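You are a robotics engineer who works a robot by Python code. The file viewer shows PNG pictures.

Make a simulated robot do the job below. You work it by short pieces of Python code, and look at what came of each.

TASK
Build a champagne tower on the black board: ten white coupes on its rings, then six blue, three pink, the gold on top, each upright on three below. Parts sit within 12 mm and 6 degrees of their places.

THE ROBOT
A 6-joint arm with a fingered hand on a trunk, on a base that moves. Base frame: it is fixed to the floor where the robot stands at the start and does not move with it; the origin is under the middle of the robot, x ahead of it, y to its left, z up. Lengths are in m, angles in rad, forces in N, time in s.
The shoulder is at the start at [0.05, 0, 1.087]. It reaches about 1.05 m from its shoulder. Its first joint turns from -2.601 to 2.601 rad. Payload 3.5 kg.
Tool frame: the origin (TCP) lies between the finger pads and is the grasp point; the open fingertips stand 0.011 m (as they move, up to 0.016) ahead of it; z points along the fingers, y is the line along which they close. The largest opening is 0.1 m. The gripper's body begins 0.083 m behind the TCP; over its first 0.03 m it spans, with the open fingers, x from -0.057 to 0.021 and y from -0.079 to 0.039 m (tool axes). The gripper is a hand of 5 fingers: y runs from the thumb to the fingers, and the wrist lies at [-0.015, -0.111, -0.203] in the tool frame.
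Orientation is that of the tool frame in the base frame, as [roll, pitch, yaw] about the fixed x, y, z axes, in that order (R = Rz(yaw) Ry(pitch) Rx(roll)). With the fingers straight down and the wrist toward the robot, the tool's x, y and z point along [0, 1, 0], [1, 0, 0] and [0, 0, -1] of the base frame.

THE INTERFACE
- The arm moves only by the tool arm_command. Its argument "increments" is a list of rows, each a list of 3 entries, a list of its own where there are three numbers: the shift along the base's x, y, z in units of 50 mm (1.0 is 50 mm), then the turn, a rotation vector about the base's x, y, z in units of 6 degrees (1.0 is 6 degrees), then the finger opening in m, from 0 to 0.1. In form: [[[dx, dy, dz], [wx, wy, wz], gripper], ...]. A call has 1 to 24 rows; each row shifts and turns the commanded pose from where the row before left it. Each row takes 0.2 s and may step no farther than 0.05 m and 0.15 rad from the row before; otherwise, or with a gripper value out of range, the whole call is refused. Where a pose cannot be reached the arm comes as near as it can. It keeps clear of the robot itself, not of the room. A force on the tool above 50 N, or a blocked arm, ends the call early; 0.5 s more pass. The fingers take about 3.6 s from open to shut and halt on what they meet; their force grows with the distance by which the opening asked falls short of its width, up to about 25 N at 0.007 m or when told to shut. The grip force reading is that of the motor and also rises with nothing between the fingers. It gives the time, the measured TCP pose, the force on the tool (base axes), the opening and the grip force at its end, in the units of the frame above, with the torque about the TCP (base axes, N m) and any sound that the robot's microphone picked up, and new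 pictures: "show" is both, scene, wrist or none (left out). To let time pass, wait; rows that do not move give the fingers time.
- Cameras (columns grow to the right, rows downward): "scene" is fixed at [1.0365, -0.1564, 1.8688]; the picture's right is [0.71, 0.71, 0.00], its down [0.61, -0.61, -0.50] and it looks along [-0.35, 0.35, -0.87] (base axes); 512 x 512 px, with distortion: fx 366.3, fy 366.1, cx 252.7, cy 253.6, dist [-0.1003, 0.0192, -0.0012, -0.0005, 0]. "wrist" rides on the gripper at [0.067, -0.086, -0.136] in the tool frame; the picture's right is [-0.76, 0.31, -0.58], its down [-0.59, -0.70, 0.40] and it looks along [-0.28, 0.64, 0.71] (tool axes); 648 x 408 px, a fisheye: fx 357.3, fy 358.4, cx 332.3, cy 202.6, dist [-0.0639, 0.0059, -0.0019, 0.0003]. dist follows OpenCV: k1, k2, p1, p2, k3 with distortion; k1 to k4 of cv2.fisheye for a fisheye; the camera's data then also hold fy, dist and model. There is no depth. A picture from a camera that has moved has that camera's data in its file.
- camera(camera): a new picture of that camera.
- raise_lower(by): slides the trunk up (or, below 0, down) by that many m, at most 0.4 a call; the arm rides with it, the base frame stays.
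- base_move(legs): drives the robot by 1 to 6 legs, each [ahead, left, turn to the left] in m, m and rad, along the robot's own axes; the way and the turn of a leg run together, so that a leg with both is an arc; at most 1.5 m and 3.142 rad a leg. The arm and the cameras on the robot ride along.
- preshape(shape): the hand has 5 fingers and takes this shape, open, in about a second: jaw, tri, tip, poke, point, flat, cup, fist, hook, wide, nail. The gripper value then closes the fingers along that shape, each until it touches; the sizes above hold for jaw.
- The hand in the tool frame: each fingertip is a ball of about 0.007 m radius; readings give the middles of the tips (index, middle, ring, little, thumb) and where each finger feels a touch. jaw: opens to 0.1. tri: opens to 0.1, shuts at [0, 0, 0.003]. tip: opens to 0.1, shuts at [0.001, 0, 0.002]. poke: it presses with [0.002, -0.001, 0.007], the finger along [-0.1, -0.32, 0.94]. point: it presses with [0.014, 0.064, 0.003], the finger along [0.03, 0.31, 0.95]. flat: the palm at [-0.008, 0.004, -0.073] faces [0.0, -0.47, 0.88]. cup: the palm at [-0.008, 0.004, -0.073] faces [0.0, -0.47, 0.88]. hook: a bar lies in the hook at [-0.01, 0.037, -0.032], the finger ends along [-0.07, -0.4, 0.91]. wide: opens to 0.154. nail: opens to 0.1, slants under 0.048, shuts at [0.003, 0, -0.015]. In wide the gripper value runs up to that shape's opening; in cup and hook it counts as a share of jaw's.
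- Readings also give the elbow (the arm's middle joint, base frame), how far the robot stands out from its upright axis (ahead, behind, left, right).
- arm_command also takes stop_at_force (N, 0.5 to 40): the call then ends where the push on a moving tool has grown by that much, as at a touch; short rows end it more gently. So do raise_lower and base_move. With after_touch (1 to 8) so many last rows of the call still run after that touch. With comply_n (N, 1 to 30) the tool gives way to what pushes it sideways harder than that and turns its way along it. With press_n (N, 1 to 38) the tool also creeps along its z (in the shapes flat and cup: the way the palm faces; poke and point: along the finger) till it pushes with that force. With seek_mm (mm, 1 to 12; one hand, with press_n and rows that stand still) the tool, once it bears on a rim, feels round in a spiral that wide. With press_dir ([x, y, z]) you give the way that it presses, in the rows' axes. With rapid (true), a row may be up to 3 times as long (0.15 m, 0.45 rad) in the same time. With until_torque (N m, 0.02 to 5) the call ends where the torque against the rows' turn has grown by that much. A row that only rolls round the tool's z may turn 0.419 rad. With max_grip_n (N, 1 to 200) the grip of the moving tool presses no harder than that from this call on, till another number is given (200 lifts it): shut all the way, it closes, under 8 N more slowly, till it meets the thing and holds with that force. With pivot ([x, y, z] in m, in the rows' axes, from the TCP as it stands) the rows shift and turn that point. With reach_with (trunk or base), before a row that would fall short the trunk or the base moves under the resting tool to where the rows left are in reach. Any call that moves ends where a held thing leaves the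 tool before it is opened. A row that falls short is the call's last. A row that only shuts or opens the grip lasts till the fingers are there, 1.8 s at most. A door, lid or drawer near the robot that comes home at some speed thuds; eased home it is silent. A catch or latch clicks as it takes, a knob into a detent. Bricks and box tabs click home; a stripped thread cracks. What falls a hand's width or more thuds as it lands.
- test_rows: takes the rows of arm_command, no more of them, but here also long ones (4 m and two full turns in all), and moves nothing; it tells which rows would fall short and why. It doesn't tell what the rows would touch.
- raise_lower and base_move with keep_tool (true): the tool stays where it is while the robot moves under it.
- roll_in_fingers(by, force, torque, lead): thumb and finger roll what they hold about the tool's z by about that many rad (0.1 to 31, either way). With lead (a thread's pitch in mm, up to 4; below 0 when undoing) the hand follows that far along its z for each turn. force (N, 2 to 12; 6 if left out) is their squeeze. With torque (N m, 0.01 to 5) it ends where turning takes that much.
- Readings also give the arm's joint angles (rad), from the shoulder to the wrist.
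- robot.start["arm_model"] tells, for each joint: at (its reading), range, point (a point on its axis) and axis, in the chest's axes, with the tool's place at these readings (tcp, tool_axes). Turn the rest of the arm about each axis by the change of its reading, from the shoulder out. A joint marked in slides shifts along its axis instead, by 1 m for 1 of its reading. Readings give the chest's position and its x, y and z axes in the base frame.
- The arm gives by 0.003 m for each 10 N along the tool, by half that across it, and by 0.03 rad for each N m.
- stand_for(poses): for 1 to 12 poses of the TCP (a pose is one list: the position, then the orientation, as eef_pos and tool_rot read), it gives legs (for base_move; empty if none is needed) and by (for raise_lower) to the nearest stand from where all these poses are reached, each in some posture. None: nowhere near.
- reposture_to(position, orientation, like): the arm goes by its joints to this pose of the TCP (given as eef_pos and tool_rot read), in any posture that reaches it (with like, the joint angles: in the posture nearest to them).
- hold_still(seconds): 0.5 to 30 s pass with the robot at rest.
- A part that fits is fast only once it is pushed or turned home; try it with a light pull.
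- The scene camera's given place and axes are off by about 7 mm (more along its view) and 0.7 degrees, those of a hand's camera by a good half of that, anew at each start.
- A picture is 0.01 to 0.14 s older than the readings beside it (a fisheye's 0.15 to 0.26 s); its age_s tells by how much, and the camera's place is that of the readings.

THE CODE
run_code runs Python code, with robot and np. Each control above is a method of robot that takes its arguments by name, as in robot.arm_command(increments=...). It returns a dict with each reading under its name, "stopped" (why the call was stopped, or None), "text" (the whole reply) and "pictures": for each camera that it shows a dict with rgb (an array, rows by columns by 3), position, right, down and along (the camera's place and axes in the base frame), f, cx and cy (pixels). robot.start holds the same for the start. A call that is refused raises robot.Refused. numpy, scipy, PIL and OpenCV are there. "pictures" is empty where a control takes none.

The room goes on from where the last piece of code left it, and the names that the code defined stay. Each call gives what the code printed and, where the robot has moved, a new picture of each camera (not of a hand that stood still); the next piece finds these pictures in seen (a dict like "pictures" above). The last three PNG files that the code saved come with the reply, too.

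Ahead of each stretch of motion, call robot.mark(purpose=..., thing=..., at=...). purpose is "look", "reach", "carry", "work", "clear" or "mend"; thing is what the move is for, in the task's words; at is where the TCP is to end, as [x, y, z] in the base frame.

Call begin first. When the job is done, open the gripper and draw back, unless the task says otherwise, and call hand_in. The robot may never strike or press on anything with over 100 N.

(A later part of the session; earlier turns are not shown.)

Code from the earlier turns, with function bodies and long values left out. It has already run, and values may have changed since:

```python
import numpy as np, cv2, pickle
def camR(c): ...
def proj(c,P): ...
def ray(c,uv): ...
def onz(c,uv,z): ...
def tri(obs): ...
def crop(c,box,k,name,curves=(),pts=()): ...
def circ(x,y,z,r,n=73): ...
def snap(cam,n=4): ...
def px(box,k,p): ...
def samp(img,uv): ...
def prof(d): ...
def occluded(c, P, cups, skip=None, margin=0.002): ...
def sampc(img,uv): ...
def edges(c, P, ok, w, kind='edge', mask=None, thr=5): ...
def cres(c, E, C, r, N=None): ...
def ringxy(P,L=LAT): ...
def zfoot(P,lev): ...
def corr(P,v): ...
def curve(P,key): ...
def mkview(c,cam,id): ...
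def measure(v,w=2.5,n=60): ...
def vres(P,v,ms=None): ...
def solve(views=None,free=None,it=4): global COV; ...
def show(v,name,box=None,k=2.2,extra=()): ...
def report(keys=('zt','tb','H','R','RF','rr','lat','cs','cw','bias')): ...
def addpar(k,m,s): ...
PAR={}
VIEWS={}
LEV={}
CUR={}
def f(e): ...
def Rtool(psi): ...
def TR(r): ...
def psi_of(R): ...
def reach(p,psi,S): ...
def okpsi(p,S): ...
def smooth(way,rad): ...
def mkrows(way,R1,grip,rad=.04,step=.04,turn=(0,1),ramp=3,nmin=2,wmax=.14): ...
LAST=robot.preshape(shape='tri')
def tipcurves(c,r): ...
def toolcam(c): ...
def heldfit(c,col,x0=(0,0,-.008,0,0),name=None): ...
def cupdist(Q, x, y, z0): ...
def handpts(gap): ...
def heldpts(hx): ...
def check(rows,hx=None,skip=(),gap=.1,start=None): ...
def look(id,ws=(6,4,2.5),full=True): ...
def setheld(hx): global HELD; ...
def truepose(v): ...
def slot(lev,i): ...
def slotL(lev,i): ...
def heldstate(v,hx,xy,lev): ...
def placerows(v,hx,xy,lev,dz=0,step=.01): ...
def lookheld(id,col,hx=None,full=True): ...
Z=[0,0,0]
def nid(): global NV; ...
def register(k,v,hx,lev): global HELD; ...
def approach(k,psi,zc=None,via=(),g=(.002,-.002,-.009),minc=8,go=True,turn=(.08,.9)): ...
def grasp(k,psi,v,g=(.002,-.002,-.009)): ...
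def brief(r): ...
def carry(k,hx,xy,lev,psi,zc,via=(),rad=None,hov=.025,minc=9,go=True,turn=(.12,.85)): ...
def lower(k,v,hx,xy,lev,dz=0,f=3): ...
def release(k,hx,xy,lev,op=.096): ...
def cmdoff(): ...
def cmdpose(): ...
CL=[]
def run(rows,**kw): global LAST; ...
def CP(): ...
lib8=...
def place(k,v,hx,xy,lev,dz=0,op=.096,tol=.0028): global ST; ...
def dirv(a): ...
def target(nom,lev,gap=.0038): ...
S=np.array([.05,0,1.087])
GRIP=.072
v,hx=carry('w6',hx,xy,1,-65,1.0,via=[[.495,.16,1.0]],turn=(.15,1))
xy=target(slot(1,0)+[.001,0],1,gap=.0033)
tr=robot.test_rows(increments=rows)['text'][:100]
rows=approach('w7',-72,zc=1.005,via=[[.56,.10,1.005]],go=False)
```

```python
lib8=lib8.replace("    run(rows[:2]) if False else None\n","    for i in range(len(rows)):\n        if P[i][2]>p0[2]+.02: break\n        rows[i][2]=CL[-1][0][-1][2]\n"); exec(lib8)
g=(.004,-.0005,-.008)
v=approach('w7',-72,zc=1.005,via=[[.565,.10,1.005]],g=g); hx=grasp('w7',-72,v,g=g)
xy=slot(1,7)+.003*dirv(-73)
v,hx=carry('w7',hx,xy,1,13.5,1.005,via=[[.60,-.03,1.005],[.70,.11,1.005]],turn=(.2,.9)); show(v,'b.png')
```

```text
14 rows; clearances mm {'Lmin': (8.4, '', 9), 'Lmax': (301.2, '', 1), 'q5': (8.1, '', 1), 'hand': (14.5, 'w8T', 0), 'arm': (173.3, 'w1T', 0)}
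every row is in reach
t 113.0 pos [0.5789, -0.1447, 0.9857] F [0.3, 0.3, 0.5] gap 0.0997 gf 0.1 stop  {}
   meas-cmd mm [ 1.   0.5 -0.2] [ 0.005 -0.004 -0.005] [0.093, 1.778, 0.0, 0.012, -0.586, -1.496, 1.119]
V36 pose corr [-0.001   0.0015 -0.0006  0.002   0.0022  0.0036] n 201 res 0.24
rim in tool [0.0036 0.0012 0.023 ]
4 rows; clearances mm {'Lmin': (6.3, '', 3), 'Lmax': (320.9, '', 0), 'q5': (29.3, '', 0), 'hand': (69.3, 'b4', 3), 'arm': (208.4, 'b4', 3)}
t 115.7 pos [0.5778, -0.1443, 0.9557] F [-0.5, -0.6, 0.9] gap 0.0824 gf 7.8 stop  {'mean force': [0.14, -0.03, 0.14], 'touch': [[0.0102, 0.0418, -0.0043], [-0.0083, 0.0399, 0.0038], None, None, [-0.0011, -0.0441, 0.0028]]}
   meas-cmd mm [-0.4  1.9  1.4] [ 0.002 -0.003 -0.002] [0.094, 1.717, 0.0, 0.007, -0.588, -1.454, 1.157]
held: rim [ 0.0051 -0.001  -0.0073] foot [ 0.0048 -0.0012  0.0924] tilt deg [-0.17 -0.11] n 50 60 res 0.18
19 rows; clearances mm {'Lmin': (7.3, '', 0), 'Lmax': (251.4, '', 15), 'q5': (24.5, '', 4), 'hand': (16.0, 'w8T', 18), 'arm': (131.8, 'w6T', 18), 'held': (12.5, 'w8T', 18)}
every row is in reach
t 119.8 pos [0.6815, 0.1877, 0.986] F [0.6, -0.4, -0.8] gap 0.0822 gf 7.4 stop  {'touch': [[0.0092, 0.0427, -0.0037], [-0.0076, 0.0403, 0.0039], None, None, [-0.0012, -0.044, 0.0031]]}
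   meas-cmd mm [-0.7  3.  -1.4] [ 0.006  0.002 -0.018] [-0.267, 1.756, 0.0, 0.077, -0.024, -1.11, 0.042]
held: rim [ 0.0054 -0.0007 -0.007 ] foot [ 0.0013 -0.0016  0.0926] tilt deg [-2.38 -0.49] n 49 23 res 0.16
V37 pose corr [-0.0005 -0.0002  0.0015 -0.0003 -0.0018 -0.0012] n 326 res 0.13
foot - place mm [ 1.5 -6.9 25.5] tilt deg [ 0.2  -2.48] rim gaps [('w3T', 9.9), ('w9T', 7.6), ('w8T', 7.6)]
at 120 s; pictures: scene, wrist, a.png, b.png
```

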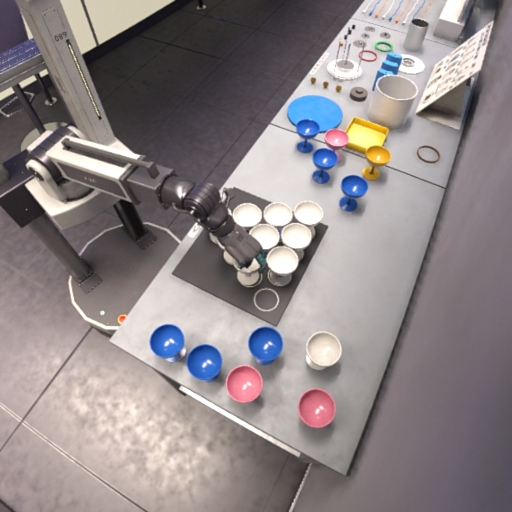

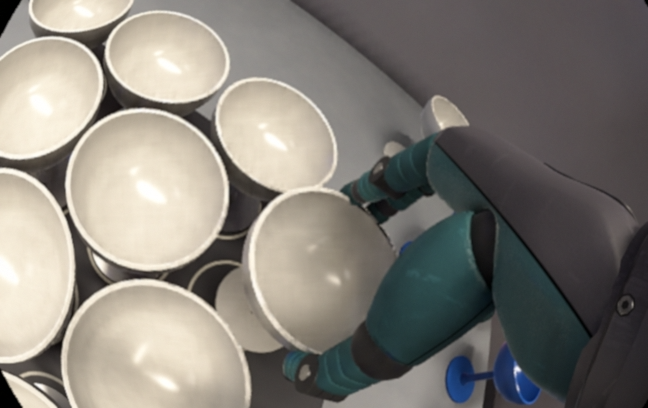

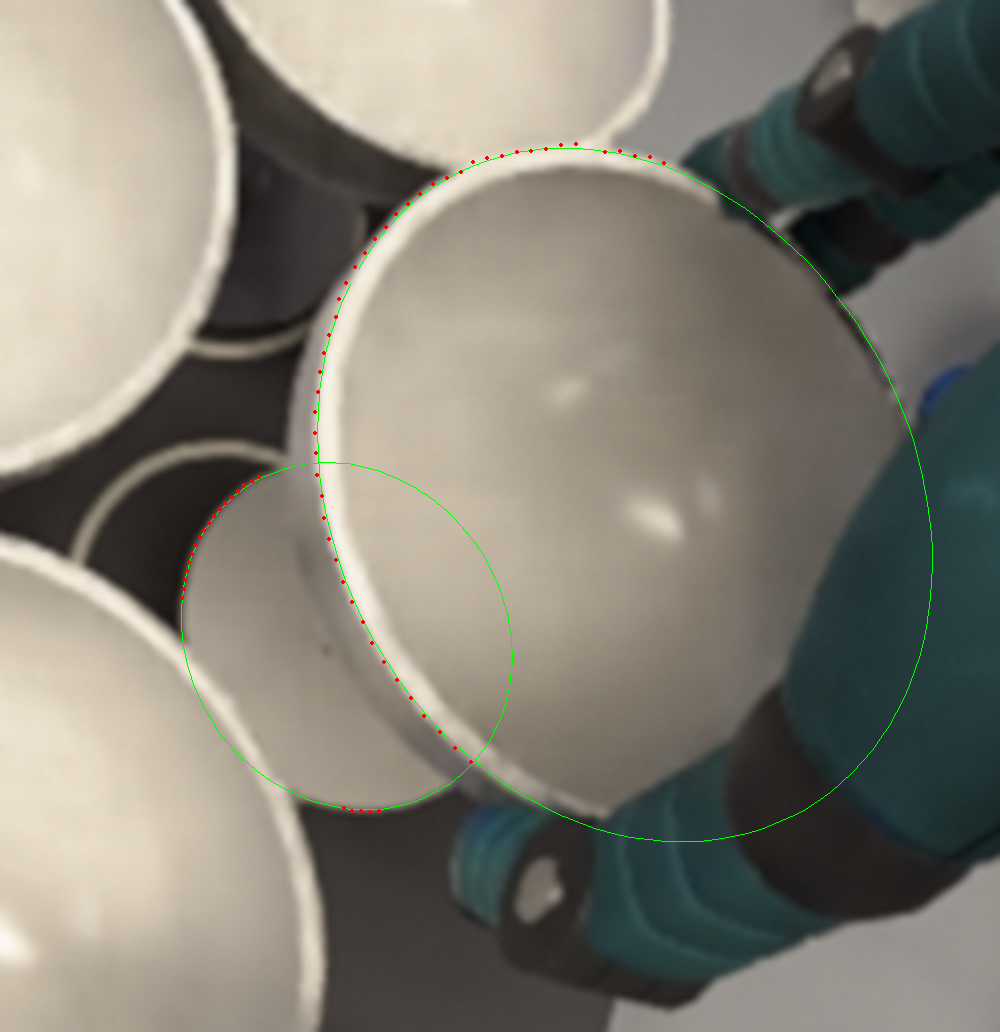

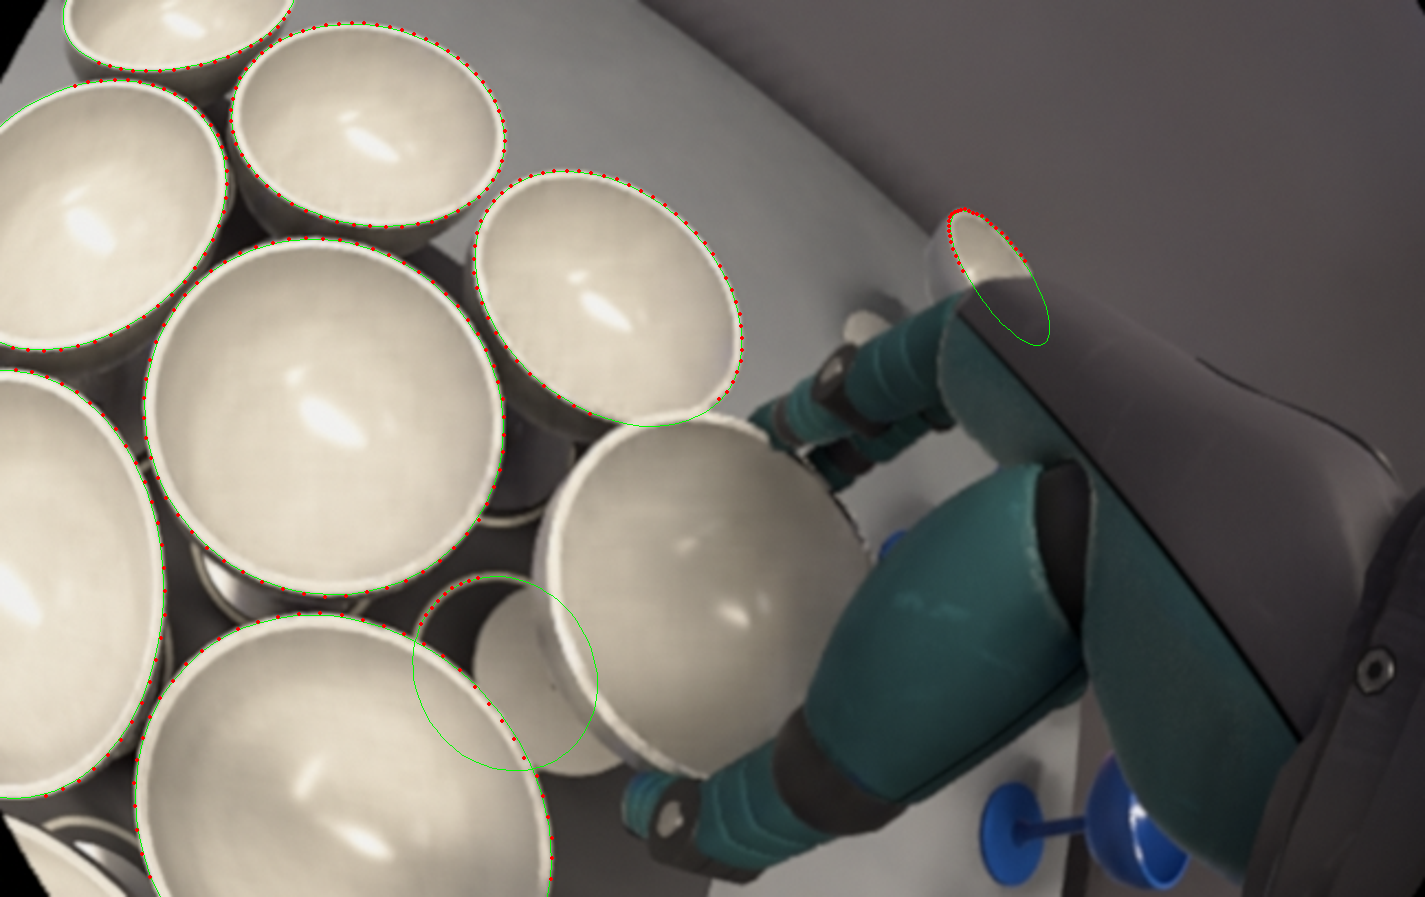

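```python
xy=slot(1,7)+.0025*dirv(-73)
v,hx,e,tilt=lower('w7',v,hx,xy,1,-.0015,f=2.5)
p,R=truepose(v); print(psi_of(R))
for gp in (.091,.095):
    hp=handpts(gp); print(gp,[round(float(1000*(cupdist(hp[:,:3]@R.T+p,*PAR['c_'+k],zfoot(PAR,1))-hp[:,3]).min()),1) for k in ('w9T','w8T')])
```

```text
foot - place mm [ 1.6 -7.4 25.5] tilt deg [ 0.2  -2.48] rim gaps [('w3T', 9.9), ('w9T', 7.6), ('w8T', 7.6)]
4 rows; clearances mm {'Lmin': (69.0, '', 3), 'Lmax': (255.8, '', 0), 'q5': (51.4, '', 0), 'hand': (5.4, 'w9T', 3), 'arm': (114.9, 'w6T', 3), 'held': (5.9, 'w8T', 3)}
t 121.6 pos [0.6804, 0.1888, 0.9633] F [0.7, 0.2, 0.2] gap 0.0822 gf 8.6 stop stopped in row 4: the force on the tool changed by as much a {'touch': [[0.0087, 0.043, -0.0038], [-0.0083, 0.0411, 0.0034], None, None, [-0.0003, -0.0444, 0.0029]]}
   meas-cmd mm [-0.4  0.4 -0.9] [-0.004  0.    -0.003] [-0.26, 1.714, 0.0, 0.07, 0.016, -1.061, 0.038]
held: rim [ 0.0056 -0.0004 -0.0074] foot [ 0.0012 -0.0016  0.0923] tilt deg [-2.5  -0.65] n 51 9 res 0.13
V38 pose corr [-0.0006 -0.0002  0.0004 -0.0002 -0.0004 -0.0018] n 296 res 0.15
foot - place mm [-0.7 -0.1  0.7] tilt deg [-0.15 -0.52] rim gaps [('w3T', 5.7), ('w9T', 5.8), ('w8T', 5.0)]
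13.206681080045193
0.091 [3.8, 5.0]
0.095 [2.9, 3.9]
at 122 s; pictures: scene, wrist, a.png
```

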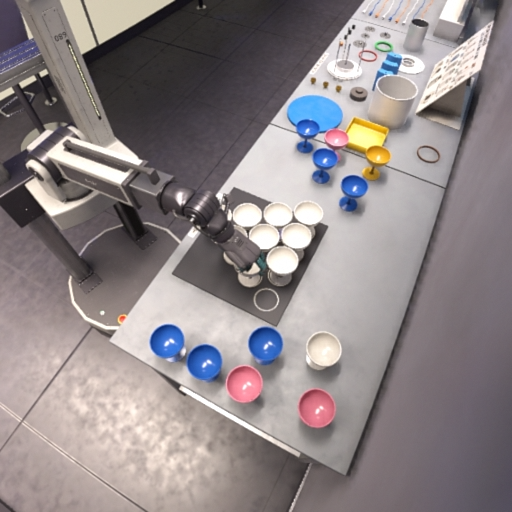

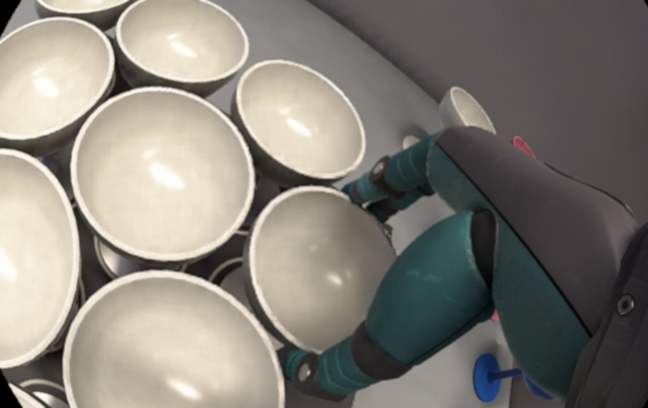

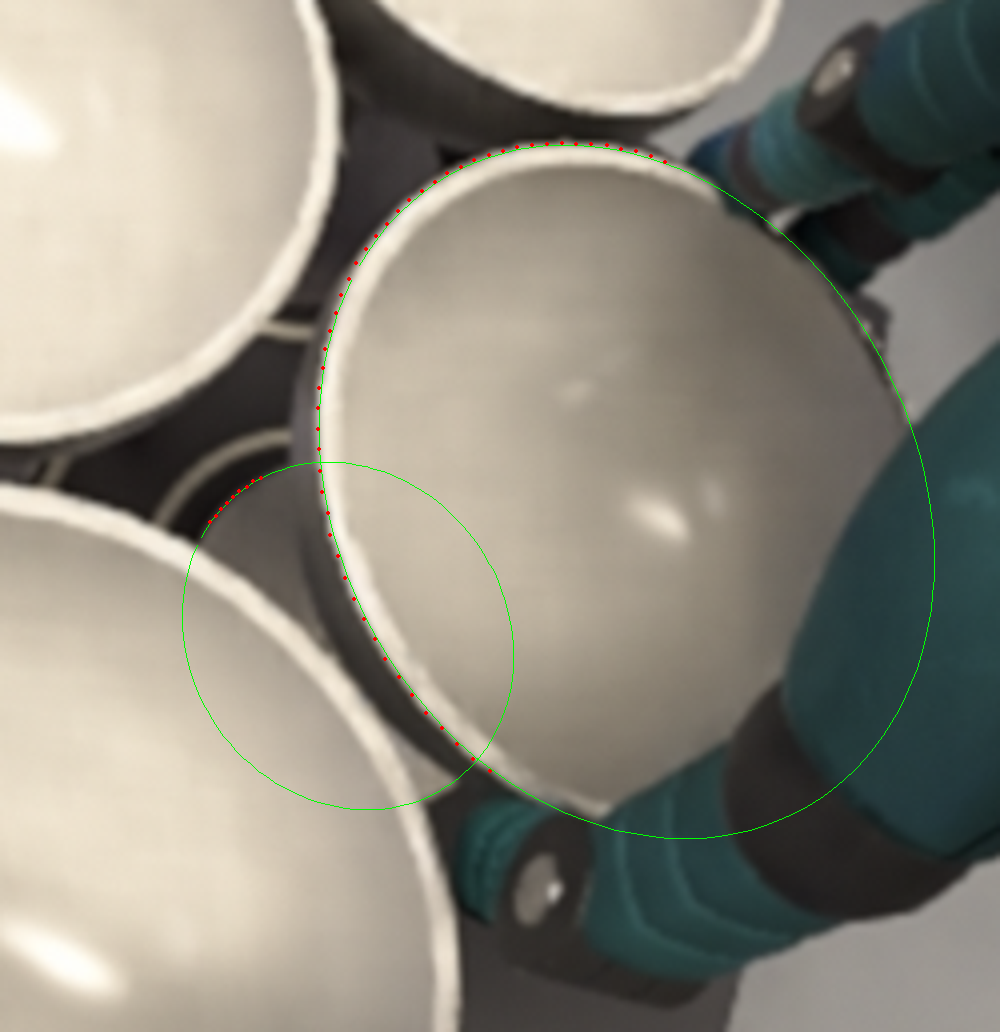

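```python
release('w7',hx,xy,1,op=.093); print(LAST['fingertips'])
C=np.array([*PAR['c_w10'],zfoot(PAR,0)+PAR['H'][0]]); R1=Rtool(20); t=C-R1@[.002,-.001,-.009]; p0,R0=CP()
robot.mark(purpose='reach',thing='white coupe',at=t.tolist())
rows,P=mkrows([[p0[0],p0[1],1.03],[t[0]-.055,t[1],1.005]],R1,.1,rad=.035,turn=(.15,1))
for i in range(2): rows[i][2]=.093
res=check(rows,skip=['w7T'],gap=.095); assert res['hand'][2]<2
r=run(rows)
LAST=robot.base_move(legs=[[.055,0,0]]); print(LAST['text'])
pc,Rc=cmdpose(); CL.append(([[Z,Z,.1]],pc,Rc,LAST)); print(pc,t)
STAND=1; addpar('s_1',np.zeros(4),np.array([.004,.004,.004,.001]))
v=mkview(snap('wrist',2),'wrist',nid())
for w in (9,6,4,2.5): measure(v,w); solve([v],['s_1','v_'+v['id']])
print(PAR['s_1'],PAR['v_'+v['id']]); show(v,'b.png'); p,R=truepose(v); print((C-p)@R)
```

```text
t 123.1 pos [0.6806, 0.189, 0.9632] F [-0.7, 0.2, 0.4] gap 0.0954 gf 0.1 stop  {'mean force': [-0.09, -0.04, 0.13]}
   meas-cmd mm [-0.2  0.7 -1. ] [-0.    -0.002  0.005] [-0.26, 1.714, 0.0, 0.07, 0.014, -1.059, 0.038]
held: rim [ 0.0056  0.0004 -0.0069] foot [ 0.0025 -0.0005  0.0928] tilt deg [-1.83 -0.5 ] n 51 11 res 0.11
V39 pose corr [-0.0008 -0.0002  0.0005 -0.0003 -0.0002 -0.0015] n 295 res 0.13
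foot - place mm [0.2 1.5 0.3] tilt deg [-0.13  0.16] rim gaps [('w3T', 5.5), ('w9T', 4.9), ('w8T', 5.7)]
placed w7 [0.7 1.3]
[[0.0097, 0.0531, 0.0005], [-0.0088, 0.0539, 0.0044], [-0.0235, -0.0176, -0.0444], [-0.0334, -0.0171, -0.0541], [0.0001, -0.055, 0.0037]]
11 rows; clearances mm {'Lmin': (70.7, '', 0), 'Lmax': (13.0, '', 10), 'q5': (48.3, '', 2), 'hand': (3.3, 'w9T', 0), 'arm': (118.7, 'w6T', 0)}
t 125.9 pos [0.9327, 0.1514, 1.0036] F [0.8, 0.2, -0.2] gap 0.1001 gf 0.1 stop  {}
   meas-cmd mm [ 0.4  0.9 -1.2] [-0.006  0.009 -0.008] [-0.122, 1.721, 0.0, 0.319, 0.162, -1.098, -0.255]
time_s: 127.2
eef_pos: [0.9879, 0.1522, 1.0031]
tool_rot: [3.139, -0.006, 1.923]
ft_force: [-1.0, 0.8, -0.5]
ft_torque: [0.05, -0.04, 0.02]
finger_gap: 0.1001
grip_force: 0.0
shape: tri
fingertips: [[0.0083, 0.0553, 0.0006], [-0.0096, 0.0572, 0.0043], [-0.0223, -0.017, -0.0419], [-0.033, -0.0162, -0.049], [0.0005, -0.0582, 0.0029]]
joint angles: [-0.122, 1.721, 0.0, 0.318, 0.161, -1.093, -0.257]
elbow: [0.7909, 0.085, 1.1921]
trunk travel left (down, up): [-0.582, 0.128]
robot x, y, heading: [0.0527, -0.0002, 0.003]
stands out: [1.005, 0.332, 0.31, 0.31]
chest position: [0.0556, 0.0006, 1.087]
chest axes: [[1.0, -0.0002, -0.0001], [0.0002, 1.0, -0.0009], [0.0001, 0.0009, 1.0]]
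[0.9876 0.1505 1.004 ] [0.9874 0.1503 0.9529]
[0.0002 0.0006 0.0006 0.0004] [ 0.      0.      0.0001 -0.0002 -0.001   0.    ]
[ 0.0016 -0.0019  0.0414]
at 127 s; pictures: scene, wrist, a.png, b.png
```

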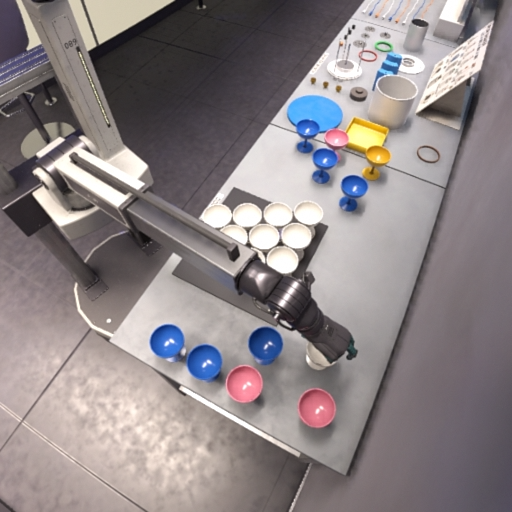

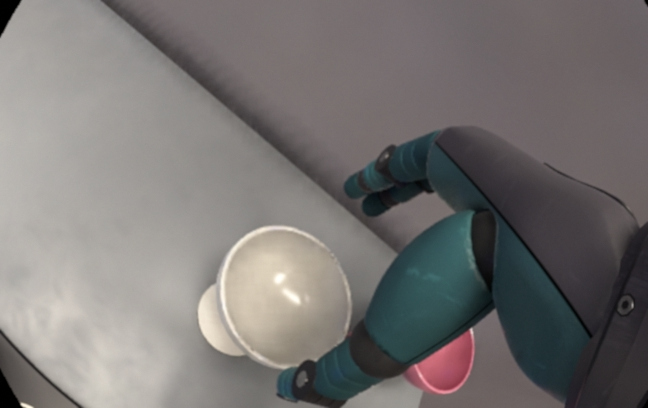

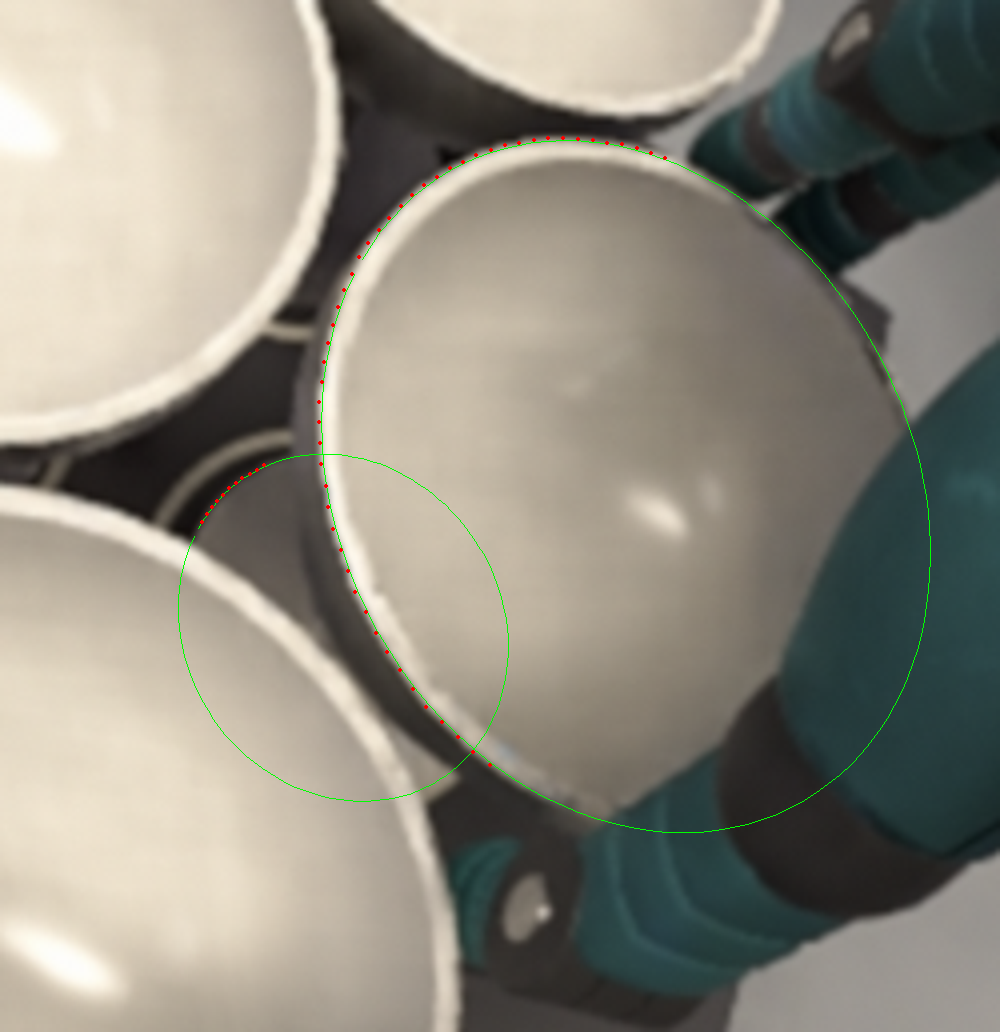

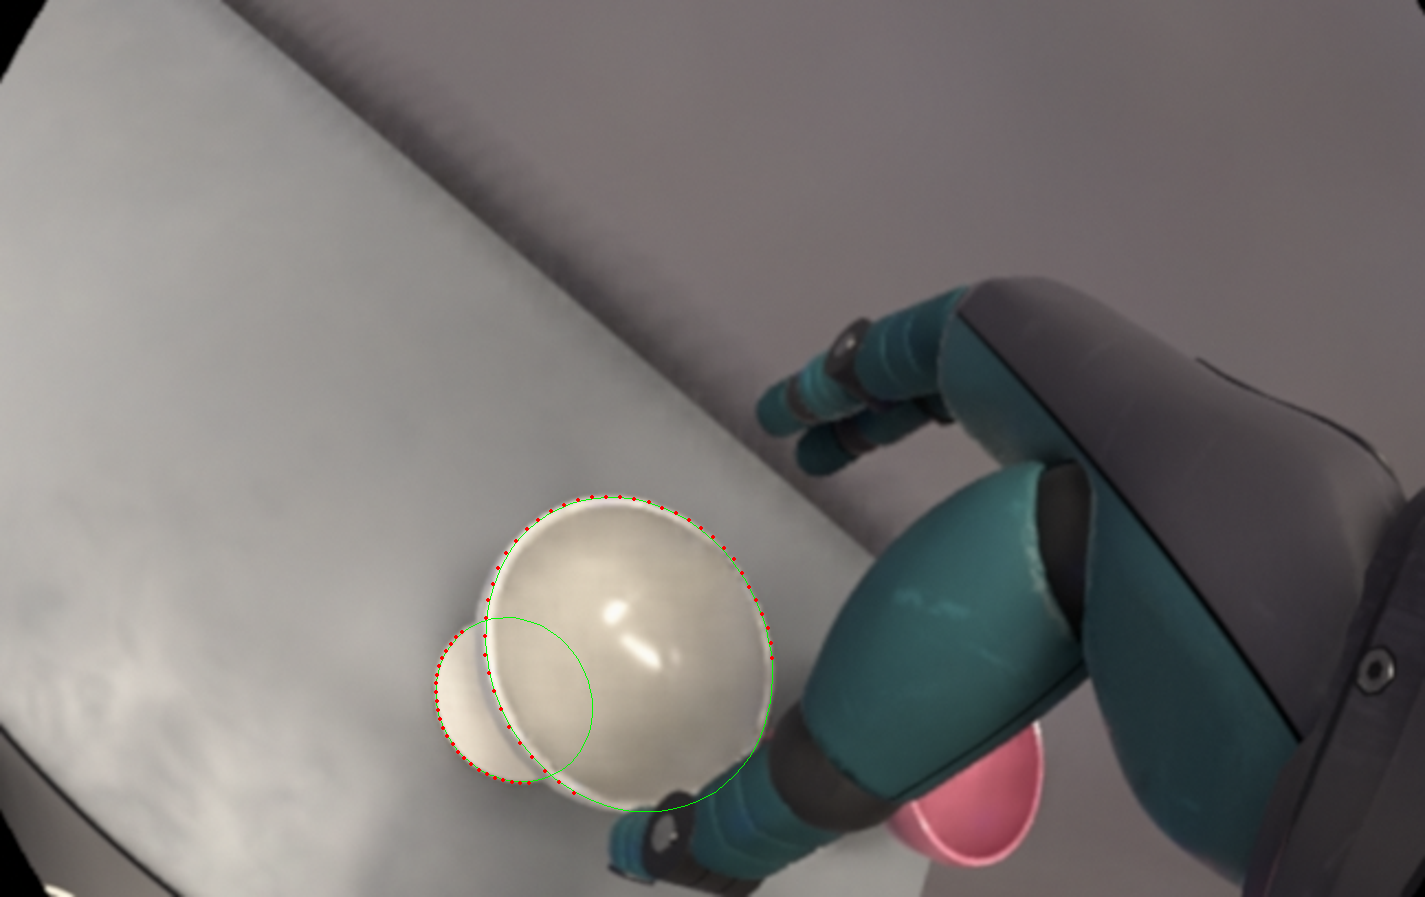

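```python
g=(.0025,-.0005,-.008)
hx=grasp('w10',20,v,g=g)
xy=target(slot(1,9),1)
v,hx=carry('w10',hx,xy,1,45,1.01,via=[[.88,.185,1.01]]); show(v,'b.png')
```

```text
5 rows; clearances mm {'Lmin': (309.6, '', 4), 'Lmax': (15.0, '', 0), 'q5': (52.4, '', 0), 'hand': (39.7, 'b6', 4), 'arm': (101.6, 'w7T', 4)}
t 130.0 pos [0.9864, 0.1476, 0.9557] F [-0.2, 0.5, -0.4] gap 0.0827 gf 8.0 stop  {'mean force': [0.11, 0.08, 0.11], 'touch': [[0.01, 0.0413, -0.0045], [-0.0082, 0.0405, 0.0042], None, None, [0.0, -0.0428, 0.0026]]}
   meas-cmd mm [-0.5 -1.8  1.4] [ 0.011 -0.001  0.002] [-0.12, 1.662, 0.0, 0.311, 0.169, -1.033, -0.271]
held: rim [ 0.0027 -0.0006 -0.0075] foot [ 0.0023 -0.0011  0.0923] tilt deg [-0.26 -0.28] n 48 56 res 0.15
target shift [ 1.1 -0.2]
12 rows; clearances mm {'Lmin': (133.4, '', 11), 'Lmax': (19.4, '', 1), 'q5': (43.1, '', 9), 'hand': (31.7, 'w9T', 11), 'arm': (102.9, 'w7T', 0), 'held': (11.8, 'w7T', 11)}
every row is in reach
t 132.8 pos [0.7734, 0.1711, 0.987] F [-0.1, -0.1, -1.0] gap 0.0823 gf 8.8 stop  {'touch': [[0.0085, 0.0412, -0.0042], [-0.0081, 0.0407, 0.004], None, None, [-0.0003, -0.0425, 0.0031]]}
   meas-cmd mm [-0.2  0.2 -0.1] [-0.002 -0.004  0.002] [-0.136, 1.74, 0.0, 0.134, 0.393, -1.225, -0.684]
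held: rim [ 0.003  -0.0007 -0.0073] foot [ 0.0012 -0.002   0.0924] tilt deg [-1.05 -0.75] n 49 29 res 0.15
V41 pose corr [-0.0001 -0.0002  0.     -0.0001 -0.0006 -0.0012] n 263 res 0.16
foot - place mm [ 3.3 -3.8 24.9] tilt deg [ 0.34 -1.54] rim gaps [('w9T', 6.6), ('w7T', 6.6)]
at 133 s; pictures: scene, wrist, a.png, b.png
```

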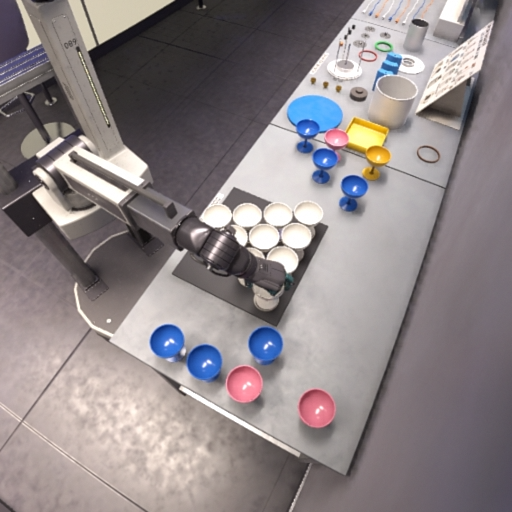

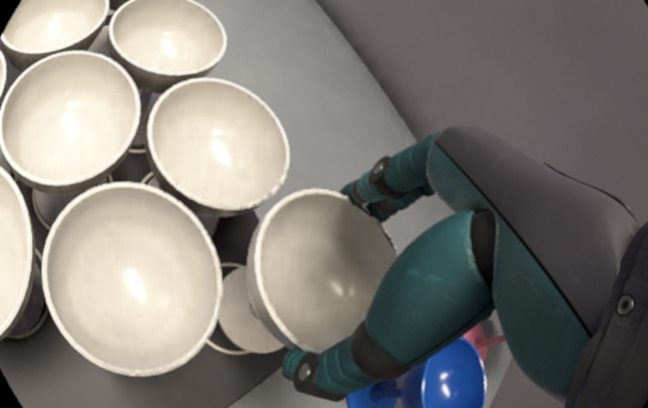

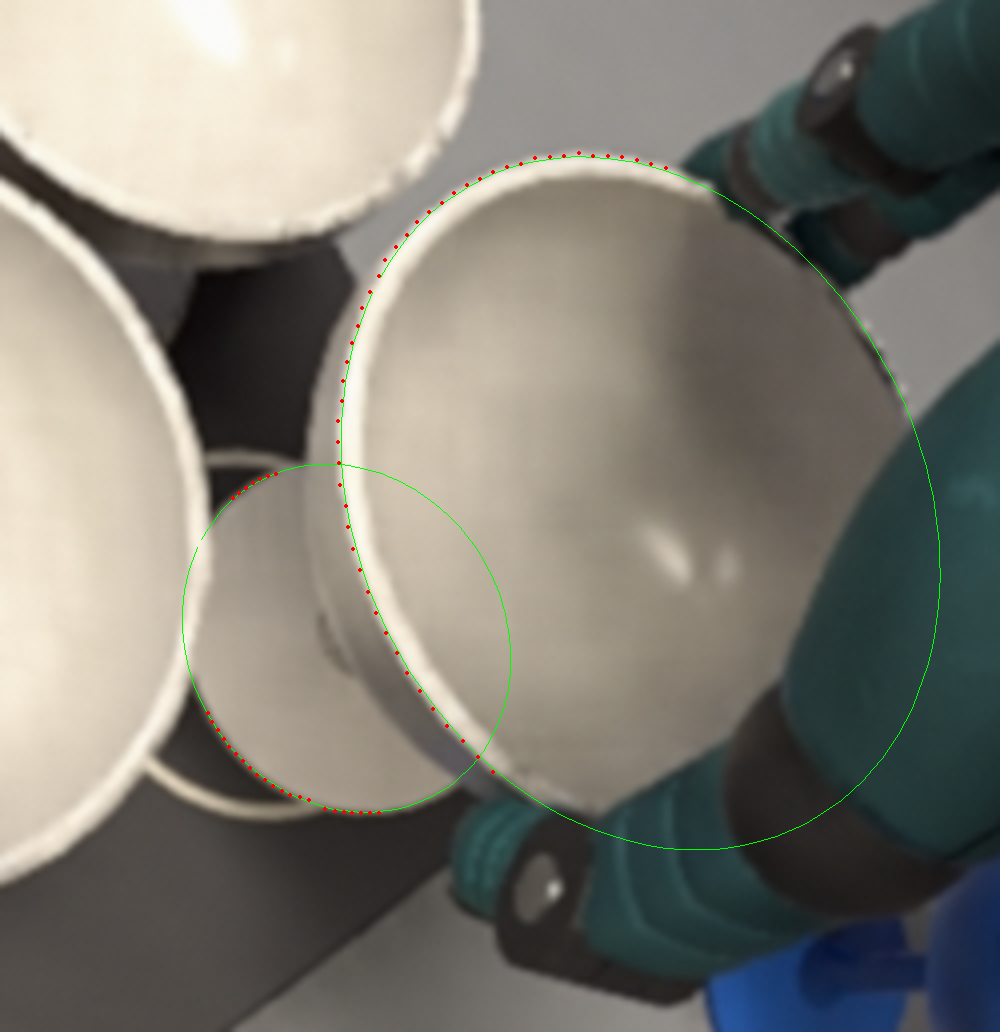

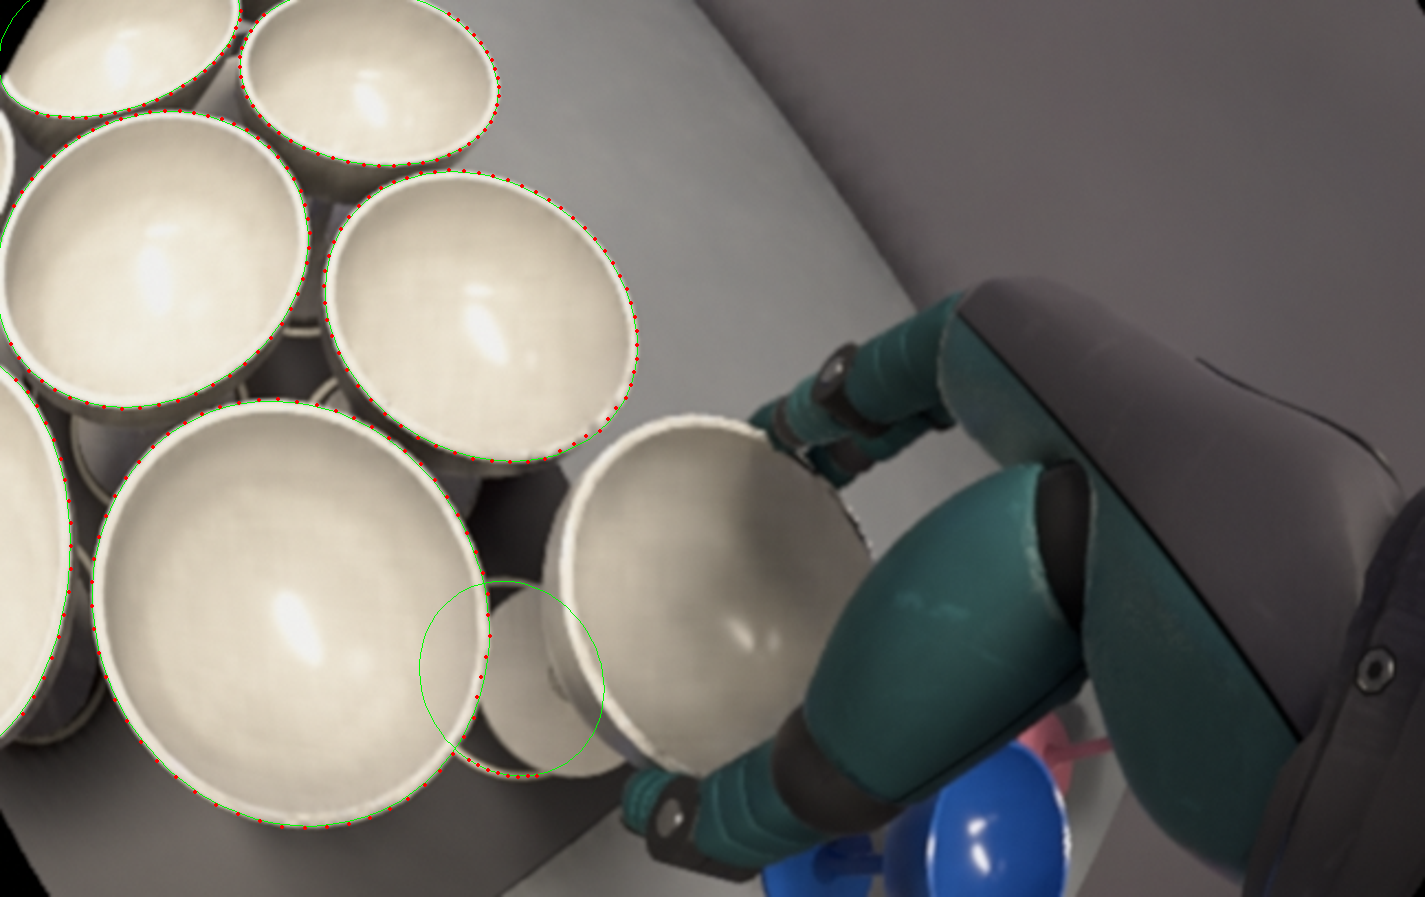

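```python
def lower(k,v,hx,xy,lev,dz=-.002,f=1.5):
    e=heldstate(v,hx,xy,lev)[0]; h=min(.004,max(e[2]-.001,0))
    rows=placerows(v,hx,xy,lev,h); n=max(1,int(np.ceil((h-dz)/.0015-1e-6))); rows+=[[[0,0,-(h-dz)/n/.05],Z,GRIP]]*n
    res=check(rows,hx,gap=.087,skip=[j for j in CUR.values() if LEV[j]==lev-1 and lev>1])
    assert robot.test_rows(increments=rows)['text'].startswith('every')
    r=run(rows,stop_at_force=f)
    hx=heldfit(snap('wrist',2),k[0],hx,name='a.png',ws=(2,1.5,1.5)); setheld(hx); v=look(nid(),full=False); e=heldstate(v,hx,xy,lev)
    return v,hx,e[0],np.degrees(np.linalg.norm((e[2]@e[3])[:2]))
def place(k,v,hx,xy,lev,dz=-.002,op=.096,tol=.0028):
    global ST
    v,hx,e,tilt=lower(k,v,hx,xy,lev,dz); ST=(v,hx)
    assert np.linalg.norm(e[:2])<tol and abs(e[2])<.0018 and tilt<1.8,'not seated'
    return release(k,hx,xy,lev,op)
xy=target(slot(1,9),1)
place('w10',v,hx,xy,1)
v=approach('b3',45,g=g); show(v,'b.png')
def scenecheck(name='c.png',mask=None):
    s=mkview(snap('scene',3),'scene',nid()); s['mask']=mask; measure(s,1.5); keep={k:PAR[k].copy() for k in PAR}
    ks=[k for k in s['inst'] if any(m[0]==('rim',k) and len(m[1])>25 for m in s['meas'])]
    solve([s],['c_'+k for k in ks]); print('scene - model mm',{k:((PAR['c_'+k]-keep['c_'+k])*1000).round(1).tolist() for k in ks})
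    PAR.update(keep); show(s,name,(170,120,380,330),6); del VIEWS[s['id']]; return s
s=scenecheck()
RINGOF={3:'w2T',2:'w5T',6:'w4T',5:'w3T',1:'w1T',8:'w9T',4:'w8T',0:'w6T',7:'w7T',9:'w10T'}
print({i:((PAR['c_'+k]-ringxy(PAR)[i])*1000).round(1).tolist() for i,k in RINGOF.items()}); report()
```

```text
target shift [ 1.1 -0.3]
foot - place mm [ 3.3 -3.8 24.9] tilt deg [ 0.34 -1.54] rim gaps [('w9T', 6.6), ('w7T', 6.6)]
foot - place mm [ 3.3 -3.8 24.9] tilt deg [ 0.34 -1.54] rim gaps [('w9T', 6.6), ('w7T', 6.6)]
8 rows; clearances mm {'Lmin': (127.3, '', 7), 'Lmax': (197.8, '', 0), 'q5': (44.8, '', 0), 'hand': (24.6, 'w9T', 6), 'arm': (123.3, 'w8T', 7), 'held': (3.9, 'w7T', 6)}
t 135.1 pos [0.7723, 0.1726, 0.9639] F [-0.5, -0.4, 1.4] gap 0.084 gf 8.0 stop stopped in row 8: the force on the tool changed by as much a {'touch': [[0.0089, 0.0421, -0.0039], [-0.0082, 0.0415, 0.0039], None, None, [-0.0019, -0.0427, 0.0027]]}
   meas-cmd mm [1.3 0.  0.2] [-0.013  0.002 -0.004] [-0.133, 1.7, 0.0, 0.131, 0.415, -1.192, -0.698]
held: rim [ 0.0026 -0.0006 -0.007 ] foot [ 0.0007 -0.0015  0.0927] tilt deg [-1.08 -0.5 ] n 48 12 res 0.19
V42 pose corr [ 0.0005  0.0003  0.0001  0.0005 -0.001  -0.0005] n 226 res 0.15
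foot - place mm [ 1.6 -0.8  0.3] tilt deg [ 0.19 -0.39] rim gaps [('w9T', 5.2), ('w7T', 5.0)]
t 136.6 pos [0.7725, 0.1728, 0.9639] F [-0.7, 0.4, -0.6] gap 0.0964 gf 0.1 stop  {'mean force': [-0.13, -0.27, 0.16]}
   meas-cmd mm [1.5 0.2 0.1] [-0.012 -0.004 -0.005] [-0.133, 1.7, 0.0, 0.131, 0.415, -1.192, -0.698]
held: rim [ 0.0015 -0.0005 -0.0063] foot [ 0.0009 -0.0013  0.0934] tilt deg [-0.38 -0.49] n 48 14 res 0.14
V43 pose corr [ 0.0004  0.0003  0.0002  0.0005 -0.0011 -0.0005] n 226 res 0.16
foot - place mm [ 1.9 -0.3 -0.4] tilt deg [-0.26  0.15] rim gaps [('w9T', 6.0), ('w7T', 6.2)]
placed w10 [ 2.2 -0.7]
17 rows; clearances mm {'Lmin': (128.9, '', 0), 'Lmax': (31.3, '', 15), 'q5': (41.9, '', 2), 'hand': (16.5, 'b3', 16), 'arm': (100.6, 'w6T', 16)}
every row is in reach
t 141.1 pos [0.7213, 0.6336, 0.9858] F [-1.1, 0.2, -0.5] gap 0.0996 gf 0.1 stop  {}
   meas-cmd mm [ 0.7 -0.5 -0. ] [0.    0.005 0.002] [-0.778, 1.703, 0.0, 0.297, 0.016, -1.052, -0.012]
V44 pose corr [-0.0008 -0.0007 -0.0015 -0.0013 -0.0003  0.0003] n 210 res 0.3
rim in tool [0.0011 0.0003 0.0235]
scene - model mm {'b2': [0.9, -1.3], 'b3': [0.3, -0.0], 'g': [-0.2, 0.5], 'b4': [0.2, -0.5], 'b5': [1.0, -1.1], 'b6': [0.7, -0.6], 'p2': [-1.1, 0.9], 'p3': [-0.6, -0.2], 'w2T': [-0.7, 0.7], 'w5T': [-0.7, 0.7], 'w4T': [0.1, 0.2], 'w3T': [0.0, -0.0], 'w1T': [-0.5, 0.6], 'w9T': [0.3, 0.2], 'w8T': [0.1, -0.5], 'w6T': [-0.7, -0.4], 'w7T': [-0.2, 0.3], 'w10T': [0.2, 0.6]}
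{3: [-0.2, 4.5], 2: [-0.6, 0.8], 6: [2.6, 2.0], 5: [-0.9, -0.5], 1: [-2.7, -1.7], 8: [2.7, -0.3], 4: [-1.7, -2.5], 0: [-4.0, -2.0], 7: [1.9, -3.2], 9: [5.8, -3.3]}
zt [0.8621] +- None
tb [0.0078] +- None
H [0.0998] +- None
R [0.0438] +- None
RF [0.0318] +- None
rr [0.0347] +- None
lat [0.6516 0.2837 0.2902 0.0898] +- None
cs [ 0.0067 -0.0004  0.0073 -0.0036  0.0002 -0.0069] +- None
cw [-0.0042 -0.0017 -0.0023 -0.003  -0.0042 -0.0009] +- None
bias [ 0.3949  0.0334 -0.0297  0.1927  0.5715  0.2422  0.1808  0.4568] +- None
at 141 s; pictures: scene, wrist, a.png, b.png, c.png
```

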